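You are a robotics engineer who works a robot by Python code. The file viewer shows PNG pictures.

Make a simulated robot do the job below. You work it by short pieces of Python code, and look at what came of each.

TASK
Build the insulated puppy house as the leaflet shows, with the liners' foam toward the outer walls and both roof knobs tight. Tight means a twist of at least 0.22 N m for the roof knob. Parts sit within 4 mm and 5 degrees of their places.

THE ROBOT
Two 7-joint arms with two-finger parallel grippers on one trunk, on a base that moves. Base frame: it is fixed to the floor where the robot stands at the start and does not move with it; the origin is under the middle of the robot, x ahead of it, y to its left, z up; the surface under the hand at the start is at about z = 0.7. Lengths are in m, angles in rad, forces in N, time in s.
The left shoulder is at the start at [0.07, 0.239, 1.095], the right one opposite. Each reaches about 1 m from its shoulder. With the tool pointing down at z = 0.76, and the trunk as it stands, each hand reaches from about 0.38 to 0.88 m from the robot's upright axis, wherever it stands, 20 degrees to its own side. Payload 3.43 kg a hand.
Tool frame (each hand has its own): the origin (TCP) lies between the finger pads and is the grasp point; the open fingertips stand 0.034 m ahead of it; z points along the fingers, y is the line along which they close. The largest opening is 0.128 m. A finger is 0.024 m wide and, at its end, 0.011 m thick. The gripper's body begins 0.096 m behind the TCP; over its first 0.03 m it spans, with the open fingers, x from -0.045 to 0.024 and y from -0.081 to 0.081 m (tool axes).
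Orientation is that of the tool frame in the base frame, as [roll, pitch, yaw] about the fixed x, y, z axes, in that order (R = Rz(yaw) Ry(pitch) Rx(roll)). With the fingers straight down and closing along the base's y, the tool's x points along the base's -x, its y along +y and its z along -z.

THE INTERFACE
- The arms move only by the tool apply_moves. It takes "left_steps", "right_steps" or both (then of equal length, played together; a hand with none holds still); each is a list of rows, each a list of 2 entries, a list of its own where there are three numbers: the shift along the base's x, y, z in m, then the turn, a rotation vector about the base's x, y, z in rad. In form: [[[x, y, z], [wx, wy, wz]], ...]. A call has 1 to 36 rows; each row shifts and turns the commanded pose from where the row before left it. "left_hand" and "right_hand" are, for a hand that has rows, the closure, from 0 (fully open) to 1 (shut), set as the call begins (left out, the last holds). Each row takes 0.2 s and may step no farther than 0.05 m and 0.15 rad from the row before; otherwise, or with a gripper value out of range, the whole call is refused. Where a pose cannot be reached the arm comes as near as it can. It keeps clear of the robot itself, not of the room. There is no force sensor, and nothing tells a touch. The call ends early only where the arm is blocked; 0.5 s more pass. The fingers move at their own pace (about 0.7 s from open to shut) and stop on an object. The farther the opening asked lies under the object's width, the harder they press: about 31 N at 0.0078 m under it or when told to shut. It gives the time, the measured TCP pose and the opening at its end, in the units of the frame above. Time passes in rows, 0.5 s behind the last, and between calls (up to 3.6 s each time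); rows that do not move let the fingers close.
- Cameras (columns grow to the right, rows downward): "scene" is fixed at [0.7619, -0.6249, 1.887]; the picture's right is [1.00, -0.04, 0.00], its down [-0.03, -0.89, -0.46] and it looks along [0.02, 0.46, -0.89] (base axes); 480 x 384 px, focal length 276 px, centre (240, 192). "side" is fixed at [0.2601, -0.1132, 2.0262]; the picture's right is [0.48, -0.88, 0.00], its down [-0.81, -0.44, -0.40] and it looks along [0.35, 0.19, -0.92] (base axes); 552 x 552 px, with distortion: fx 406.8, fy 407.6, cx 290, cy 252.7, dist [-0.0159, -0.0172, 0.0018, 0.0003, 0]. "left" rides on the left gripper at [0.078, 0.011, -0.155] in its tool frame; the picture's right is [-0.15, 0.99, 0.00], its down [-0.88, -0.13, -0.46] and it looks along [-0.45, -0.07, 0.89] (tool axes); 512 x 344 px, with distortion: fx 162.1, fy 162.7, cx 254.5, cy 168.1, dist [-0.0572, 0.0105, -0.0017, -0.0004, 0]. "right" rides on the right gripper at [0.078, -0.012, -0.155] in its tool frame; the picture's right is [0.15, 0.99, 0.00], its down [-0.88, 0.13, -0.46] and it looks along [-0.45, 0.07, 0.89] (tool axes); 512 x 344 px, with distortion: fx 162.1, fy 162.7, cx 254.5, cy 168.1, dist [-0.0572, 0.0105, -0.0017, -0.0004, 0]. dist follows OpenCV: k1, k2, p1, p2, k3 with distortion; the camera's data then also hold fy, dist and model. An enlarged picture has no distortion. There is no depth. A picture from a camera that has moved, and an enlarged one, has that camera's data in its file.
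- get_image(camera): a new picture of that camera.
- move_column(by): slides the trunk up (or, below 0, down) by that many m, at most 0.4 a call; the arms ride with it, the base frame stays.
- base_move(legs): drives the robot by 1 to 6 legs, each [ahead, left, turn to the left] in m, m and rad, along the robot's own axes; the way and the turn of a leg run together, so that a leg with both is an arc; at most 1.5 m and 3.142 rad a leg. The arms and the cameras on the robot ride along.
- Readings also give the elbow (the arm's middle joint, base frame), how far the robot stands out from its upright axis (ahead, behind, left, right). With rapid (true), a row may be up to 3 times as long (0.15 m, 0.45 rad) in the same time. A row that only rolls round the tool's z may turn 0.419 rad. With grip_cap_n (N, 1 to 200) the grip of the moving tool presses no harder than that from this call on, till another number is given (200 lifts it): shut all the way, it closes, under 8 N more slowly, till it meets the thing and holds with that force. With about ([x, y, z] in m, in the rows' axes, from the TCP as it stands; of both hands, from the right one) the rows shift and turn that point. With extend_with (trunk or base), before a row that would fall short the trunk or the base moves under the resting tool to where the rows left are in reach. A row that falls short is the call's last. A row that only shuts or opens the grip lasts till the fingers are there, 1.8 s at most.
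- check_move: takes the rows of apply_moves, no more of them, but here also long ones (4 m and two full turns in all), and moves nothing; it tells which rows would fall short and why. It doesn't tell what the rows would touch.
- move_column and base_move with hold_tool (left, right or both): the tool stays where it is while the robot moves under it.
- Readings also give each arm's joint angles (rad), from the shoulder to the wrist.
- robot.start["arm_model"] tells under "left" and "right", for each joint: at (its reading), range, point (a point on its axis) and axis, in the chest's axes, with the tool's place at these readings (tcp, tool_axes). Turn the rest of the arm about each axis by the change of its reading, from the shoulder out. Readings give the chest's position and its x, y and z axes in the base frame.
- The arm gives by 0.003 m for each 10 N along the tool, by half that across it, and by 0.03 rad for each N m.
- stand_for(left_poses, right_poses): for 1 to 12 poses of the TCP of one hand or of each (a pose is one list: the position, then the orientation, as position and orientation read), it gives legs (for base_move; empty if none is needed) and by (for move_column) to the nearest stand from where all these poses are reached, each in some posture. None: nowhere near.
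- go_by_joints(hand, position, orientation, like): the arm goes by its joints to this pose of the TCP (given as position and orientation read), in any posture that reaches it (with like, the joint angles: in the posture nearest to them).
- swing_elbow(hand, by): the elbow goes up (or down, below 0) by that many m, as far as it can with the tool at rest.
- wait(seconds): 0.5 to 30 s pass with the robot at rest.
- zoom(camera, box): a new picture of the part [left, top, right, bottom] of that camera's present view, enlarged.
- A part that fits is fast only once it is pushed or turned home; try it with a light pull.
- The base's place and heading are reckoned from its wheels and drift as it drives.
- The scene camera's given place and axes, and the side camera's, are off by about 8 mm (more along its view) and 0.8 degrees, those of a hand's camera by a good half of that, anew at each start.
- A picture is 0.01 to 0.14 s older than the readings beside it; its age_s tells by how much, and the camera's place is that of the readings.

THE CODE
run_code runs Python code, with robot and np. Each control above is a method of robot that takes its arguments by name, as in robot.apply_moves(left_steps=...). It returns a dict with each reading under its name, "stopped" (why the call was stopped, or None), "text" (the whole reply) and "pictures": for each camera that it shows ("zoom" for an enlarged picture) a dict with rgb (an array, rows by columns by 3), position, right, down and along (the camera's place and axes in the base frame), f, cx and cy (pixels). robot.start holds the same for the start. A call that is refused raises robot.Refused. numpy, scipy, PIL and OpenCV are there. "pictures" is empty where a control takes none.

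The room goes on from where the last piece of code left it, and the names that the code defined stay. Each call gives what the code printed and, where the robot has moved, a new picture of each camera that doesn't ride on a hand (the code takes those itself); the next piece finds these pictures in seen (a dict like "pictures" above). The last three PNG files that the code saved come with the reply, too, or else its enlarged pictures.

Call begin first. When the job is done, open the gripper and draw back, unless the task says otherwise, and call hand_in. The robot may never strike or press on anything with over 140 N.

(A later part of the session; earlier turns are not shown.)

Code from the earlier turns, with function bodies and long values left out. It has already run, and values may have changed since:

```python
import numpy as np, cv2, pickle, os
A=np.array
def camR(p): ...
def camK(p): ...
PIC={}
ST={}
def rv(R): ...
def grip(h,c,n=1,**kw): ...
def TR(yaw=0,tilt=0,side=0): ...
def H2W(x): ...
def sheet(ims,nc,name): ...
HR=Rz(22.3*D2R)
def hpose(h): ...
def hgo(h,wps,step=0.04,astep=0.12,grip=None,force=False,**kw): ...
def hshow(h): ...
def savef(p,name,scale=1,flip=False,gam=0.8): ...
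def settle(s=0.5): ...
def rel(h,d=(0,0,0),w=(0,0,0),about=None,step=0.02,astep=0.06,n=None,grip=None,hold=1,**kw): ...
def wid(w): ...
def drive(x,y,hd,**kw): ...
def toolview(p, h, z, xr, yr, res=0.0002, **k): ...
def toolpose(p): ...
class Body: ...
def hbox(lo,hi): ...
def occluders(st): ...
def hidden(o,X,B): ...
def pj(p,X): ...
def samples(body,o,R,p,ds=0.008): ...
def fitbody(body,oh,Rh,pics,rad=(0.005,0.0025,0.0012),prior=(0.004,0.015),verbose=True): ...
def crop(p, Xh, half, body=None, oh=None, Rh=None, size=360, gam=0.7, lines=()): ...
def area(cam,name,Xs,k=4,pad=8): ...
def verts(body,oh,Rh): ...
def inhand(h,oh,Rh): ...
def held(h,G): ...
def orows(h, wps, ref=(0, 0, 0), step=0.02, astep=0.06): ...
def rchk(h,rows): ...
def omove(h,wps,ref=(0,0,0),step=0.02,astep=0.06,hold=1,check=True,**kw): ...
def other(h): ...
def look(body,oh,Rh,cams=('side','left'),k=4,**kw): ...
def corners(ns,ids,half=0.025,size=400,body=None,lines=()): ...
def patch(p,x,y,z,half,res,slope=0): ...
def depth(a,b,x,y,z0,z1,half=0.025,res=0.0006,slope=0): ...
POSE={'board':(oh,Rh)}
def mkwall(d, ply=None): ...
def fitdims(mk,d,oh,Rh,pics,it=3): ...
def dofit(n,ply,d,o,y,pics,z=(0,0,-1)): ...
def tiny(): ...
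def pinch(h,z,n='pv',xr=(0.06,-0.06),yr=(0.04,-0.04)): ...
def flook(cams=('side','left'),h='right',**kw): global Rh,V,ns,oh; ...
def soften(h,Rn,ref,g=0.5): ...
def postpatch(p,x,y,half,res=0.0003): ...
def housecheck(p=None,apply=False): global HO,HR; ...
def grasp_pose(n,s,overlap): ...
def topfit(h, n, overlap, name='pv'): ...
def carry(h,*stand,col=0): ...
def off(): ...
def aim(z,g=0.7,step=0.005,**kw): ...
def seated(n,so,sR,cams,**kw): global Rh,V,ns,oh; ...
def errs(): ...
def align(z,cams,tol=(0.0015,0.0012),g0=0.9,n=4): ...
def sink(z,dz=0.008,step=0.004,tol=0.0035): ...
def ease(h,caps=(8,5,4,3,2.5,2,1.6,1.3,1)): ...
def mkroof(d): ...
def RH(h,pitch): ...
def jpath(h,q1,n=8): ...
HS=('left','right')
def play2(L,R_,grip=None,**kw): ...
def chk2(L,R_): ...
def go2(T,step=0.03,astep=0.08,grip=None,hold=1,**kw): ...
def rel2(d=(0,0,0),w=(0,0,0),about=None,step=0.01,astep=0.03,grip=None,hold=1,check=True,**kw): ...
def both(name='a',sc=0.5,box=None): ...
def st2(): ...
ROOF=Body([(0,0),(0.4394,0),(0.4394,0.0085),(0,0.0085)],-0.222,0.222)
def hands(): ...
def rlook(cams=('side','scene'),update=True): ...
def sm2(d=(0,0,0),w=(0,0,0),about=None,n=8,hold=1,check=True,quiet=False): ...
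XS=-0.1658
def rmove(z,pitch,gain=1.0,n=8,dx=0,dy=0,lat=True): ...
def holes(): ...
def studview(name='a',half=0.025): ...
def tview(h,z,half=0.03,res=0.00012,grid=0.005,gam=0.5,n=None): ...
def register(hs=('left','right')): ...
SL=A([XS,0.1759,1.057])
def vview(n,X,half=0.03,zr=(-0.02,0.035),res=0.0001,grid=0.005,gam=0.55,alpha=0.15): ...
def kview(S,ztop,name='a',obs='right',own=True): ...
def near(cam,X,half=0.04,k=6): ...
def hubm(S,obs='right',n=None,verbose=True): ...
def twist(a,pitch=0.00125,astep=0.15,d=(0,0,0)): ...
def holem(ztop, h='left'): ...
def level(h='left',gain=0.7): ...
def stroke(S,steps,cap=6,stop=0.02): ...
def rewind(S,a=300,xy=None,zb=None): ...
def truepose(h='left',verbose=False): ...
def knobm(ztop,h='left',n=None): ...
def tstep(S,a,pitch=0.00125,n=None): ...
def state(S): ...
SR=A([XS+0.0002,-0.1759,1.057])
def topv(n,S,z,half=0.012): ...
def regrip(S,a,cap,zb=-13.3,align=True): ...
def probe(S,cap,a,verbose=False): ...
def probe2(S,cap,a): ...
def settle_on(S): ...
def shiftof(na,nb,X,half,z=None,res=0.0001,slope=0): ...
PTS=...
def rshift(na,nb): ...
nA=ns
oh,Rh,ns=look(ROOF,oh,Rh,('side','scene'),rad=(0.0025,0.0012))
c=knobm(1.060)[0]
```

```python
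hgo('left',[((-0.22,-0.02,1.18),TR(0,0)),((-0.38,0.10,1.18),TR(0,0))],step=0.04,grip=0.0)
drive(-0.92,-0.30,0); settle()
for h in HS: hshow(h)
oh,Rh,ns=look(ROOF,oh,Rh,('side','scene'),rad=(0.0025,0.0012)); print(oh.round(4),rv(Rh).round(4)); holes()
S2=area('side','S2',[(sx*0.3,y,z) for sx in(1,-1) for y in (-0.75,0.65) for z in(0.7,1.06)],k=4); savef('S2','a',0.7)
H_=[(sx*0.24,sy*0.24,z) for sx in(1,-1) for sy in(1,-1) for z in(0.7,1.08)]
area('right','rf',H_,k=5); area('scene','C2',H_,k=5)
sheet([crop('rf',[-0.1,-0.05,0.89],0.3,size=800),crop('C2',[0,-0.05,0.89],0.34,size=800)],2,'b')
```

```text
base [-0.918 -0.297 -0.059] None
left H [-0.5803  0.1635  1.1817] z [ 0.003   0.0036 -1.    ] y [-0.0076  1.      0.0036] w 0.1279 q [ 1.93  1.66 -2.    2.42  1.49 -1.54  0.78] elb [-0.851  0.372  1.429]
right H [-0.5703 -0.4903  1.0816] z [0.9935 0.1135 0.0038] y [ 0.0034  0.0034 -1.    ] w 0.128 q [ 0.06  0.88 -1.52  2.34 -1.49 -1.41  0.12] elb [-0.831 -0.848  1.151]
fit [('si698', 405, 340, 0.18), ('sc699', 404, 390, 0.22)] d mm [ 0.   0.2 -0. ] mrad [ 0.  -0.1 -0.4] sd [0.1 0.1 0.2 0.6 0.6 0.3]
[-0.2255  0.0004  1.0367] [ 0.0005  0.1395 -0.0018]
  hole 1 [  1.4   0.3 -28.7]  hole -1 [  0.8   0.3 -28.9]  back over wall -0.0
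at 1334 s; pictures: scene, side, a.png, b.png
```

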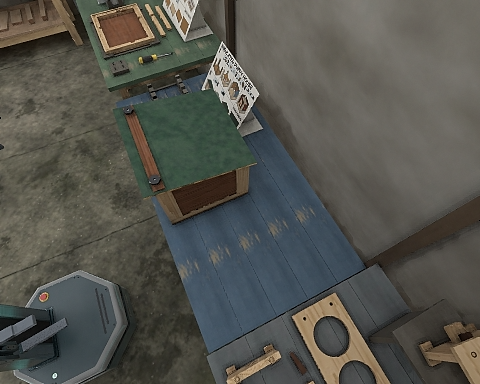

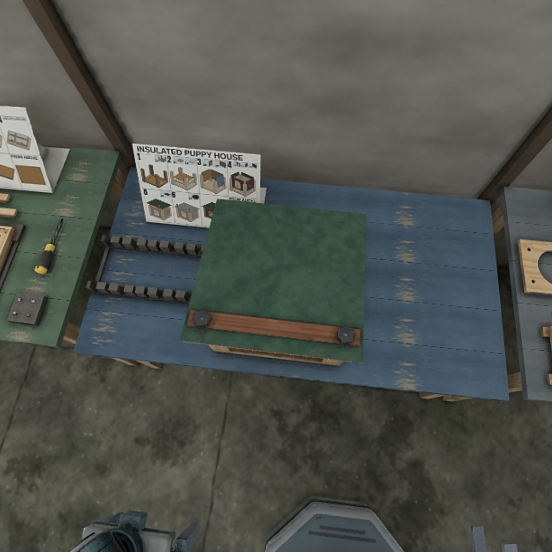

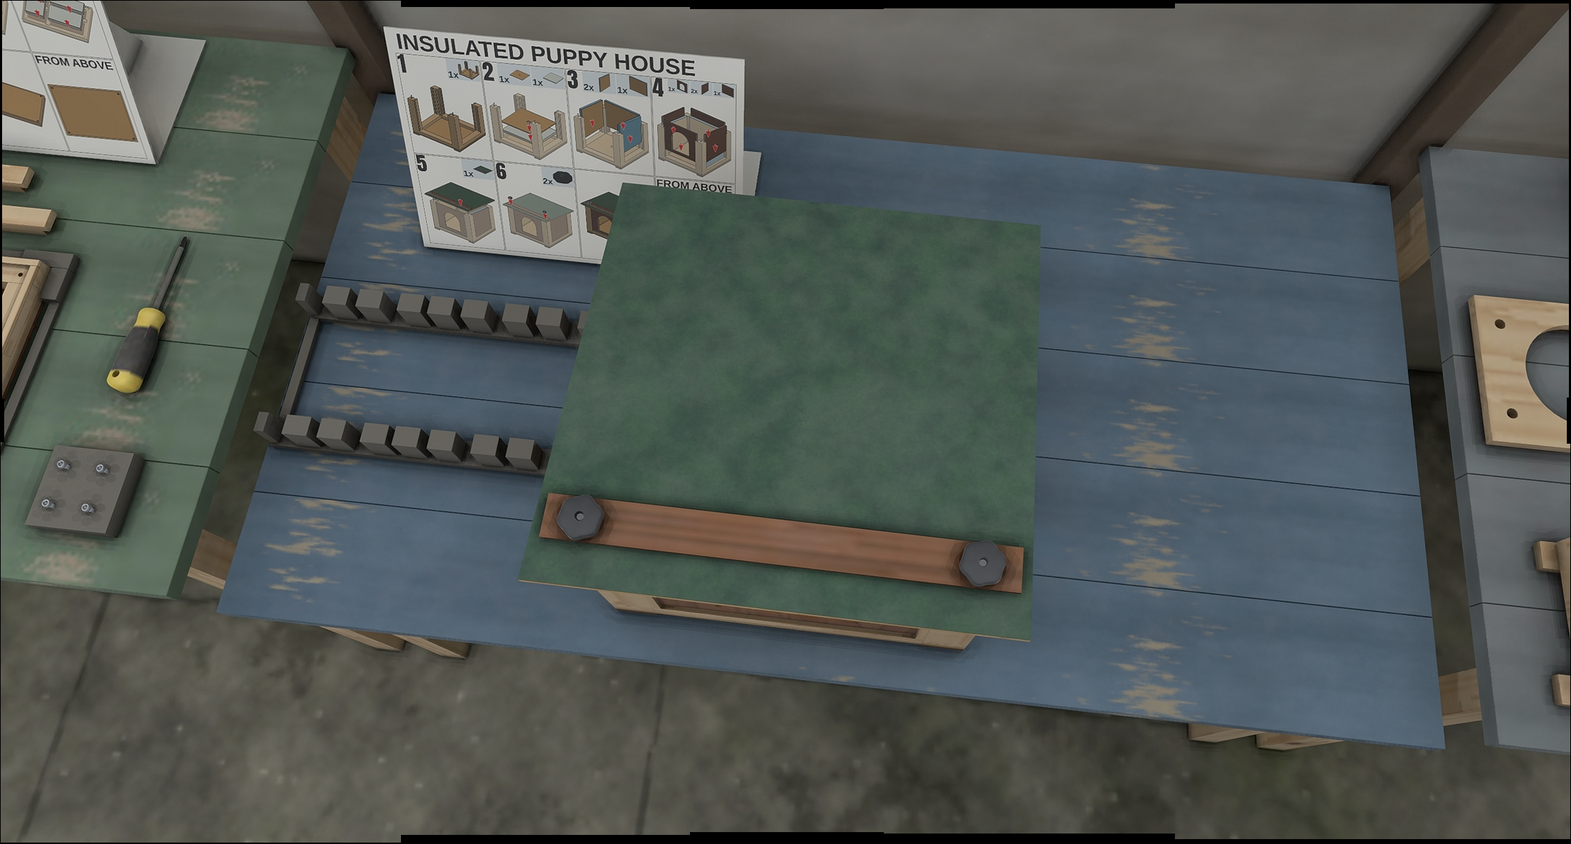

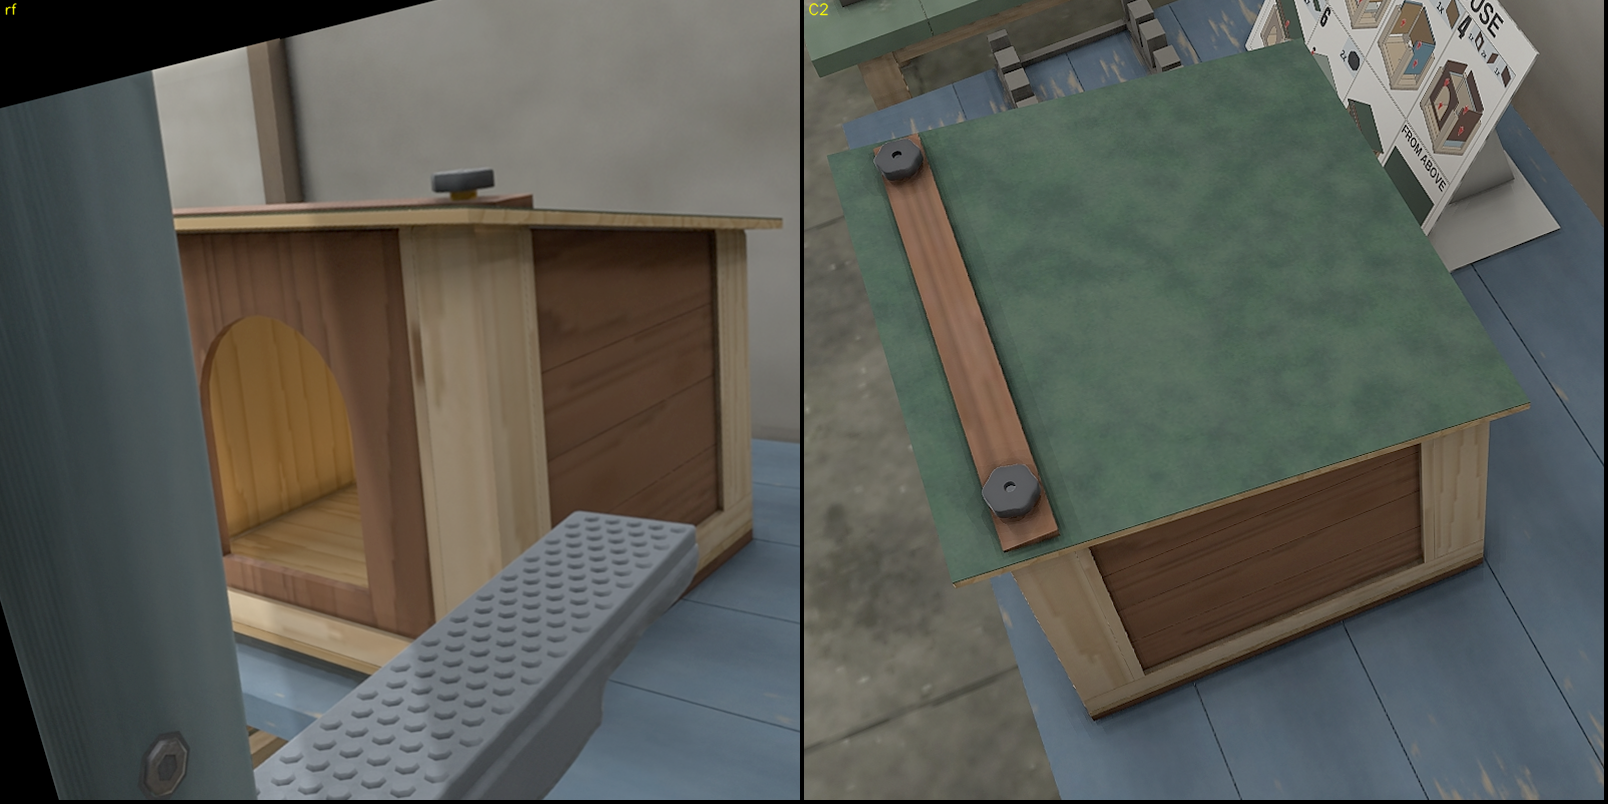

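```python
ims=[]
for c in('side','scene'):
    a=robot.start['pictures'][c]['rgb']; b=robot.get_image(camera=c)['pictures'][c]['rgb']
    A_,B_=a.astype(np.float32),b.astype(np.float32); B_*=np.median(A_)/np.median(B_)
    d=np.clip(cv2.GaussianBlur(abs(A_-B_),(0,0),0.7)*4,0,255).astype(np.uint8); ims+=[a,b,d]
sheet(ims,3,'a'); print(ST['left_grip_width'], ST['right_grip_width'])
```

```text
0.1279 0.128
at 1334 s; pictures: a.png
```

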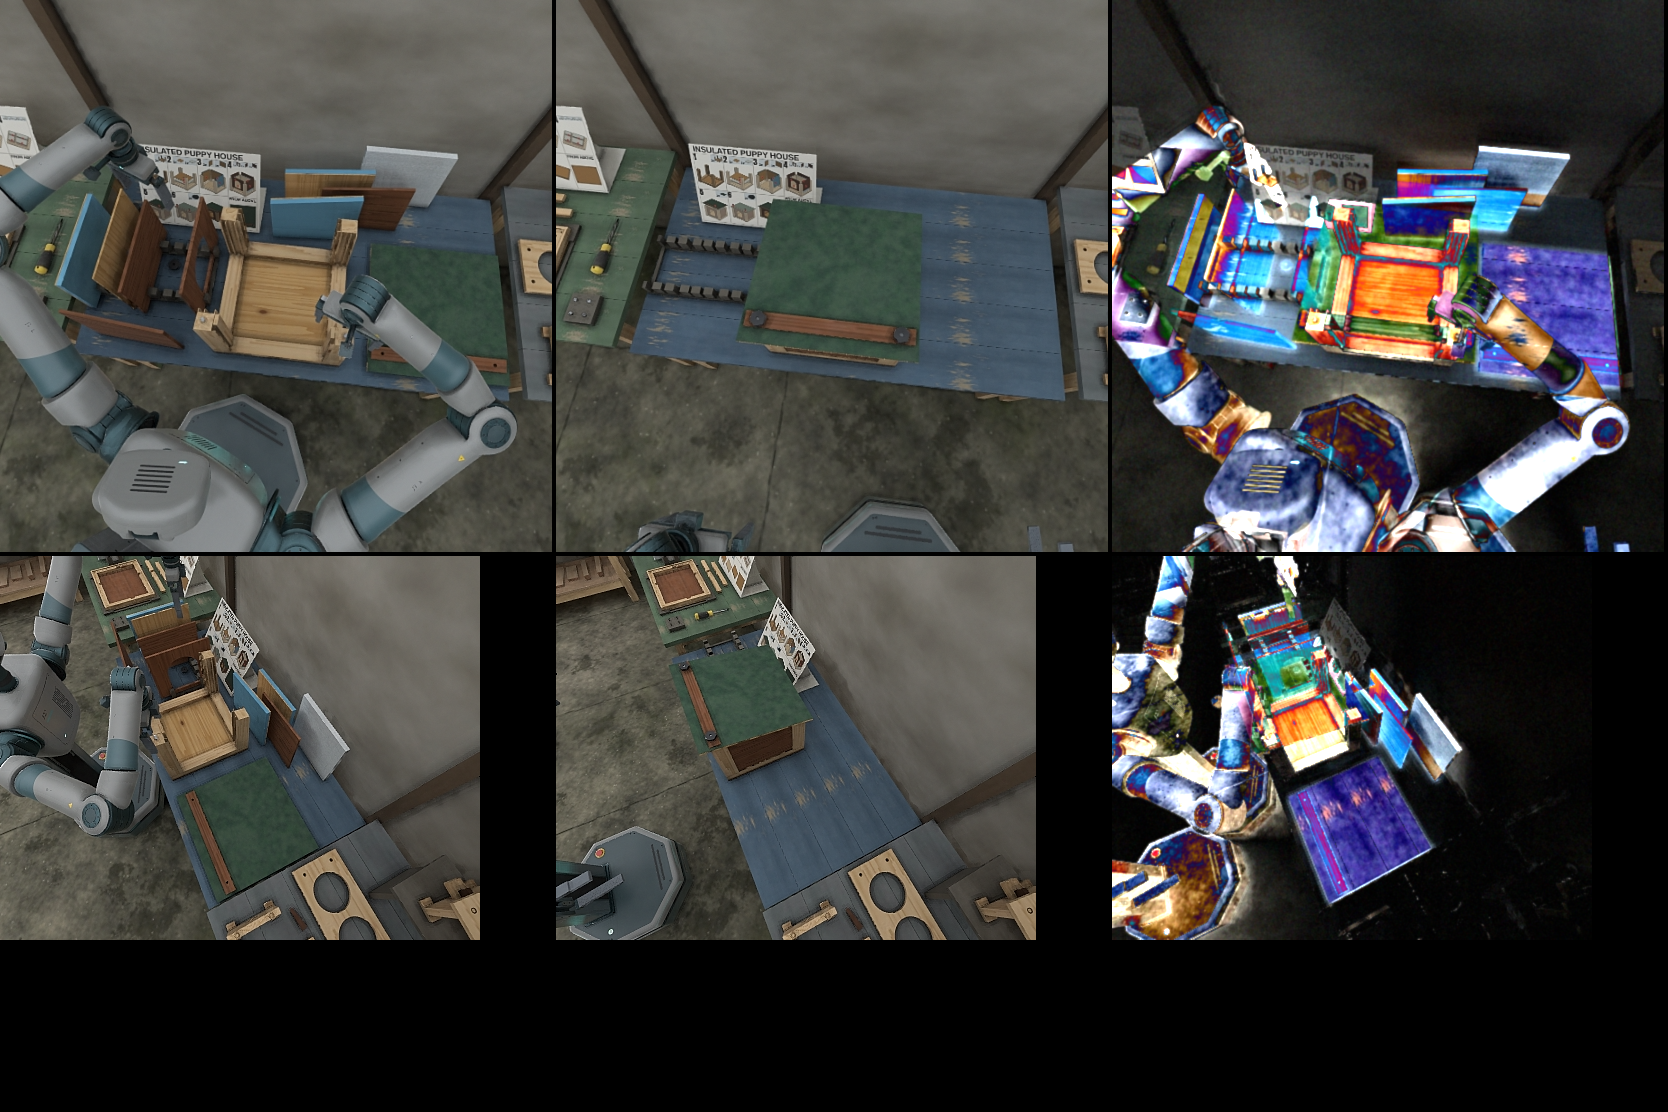

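Request:
hand_in()

```text
Handed in.
```

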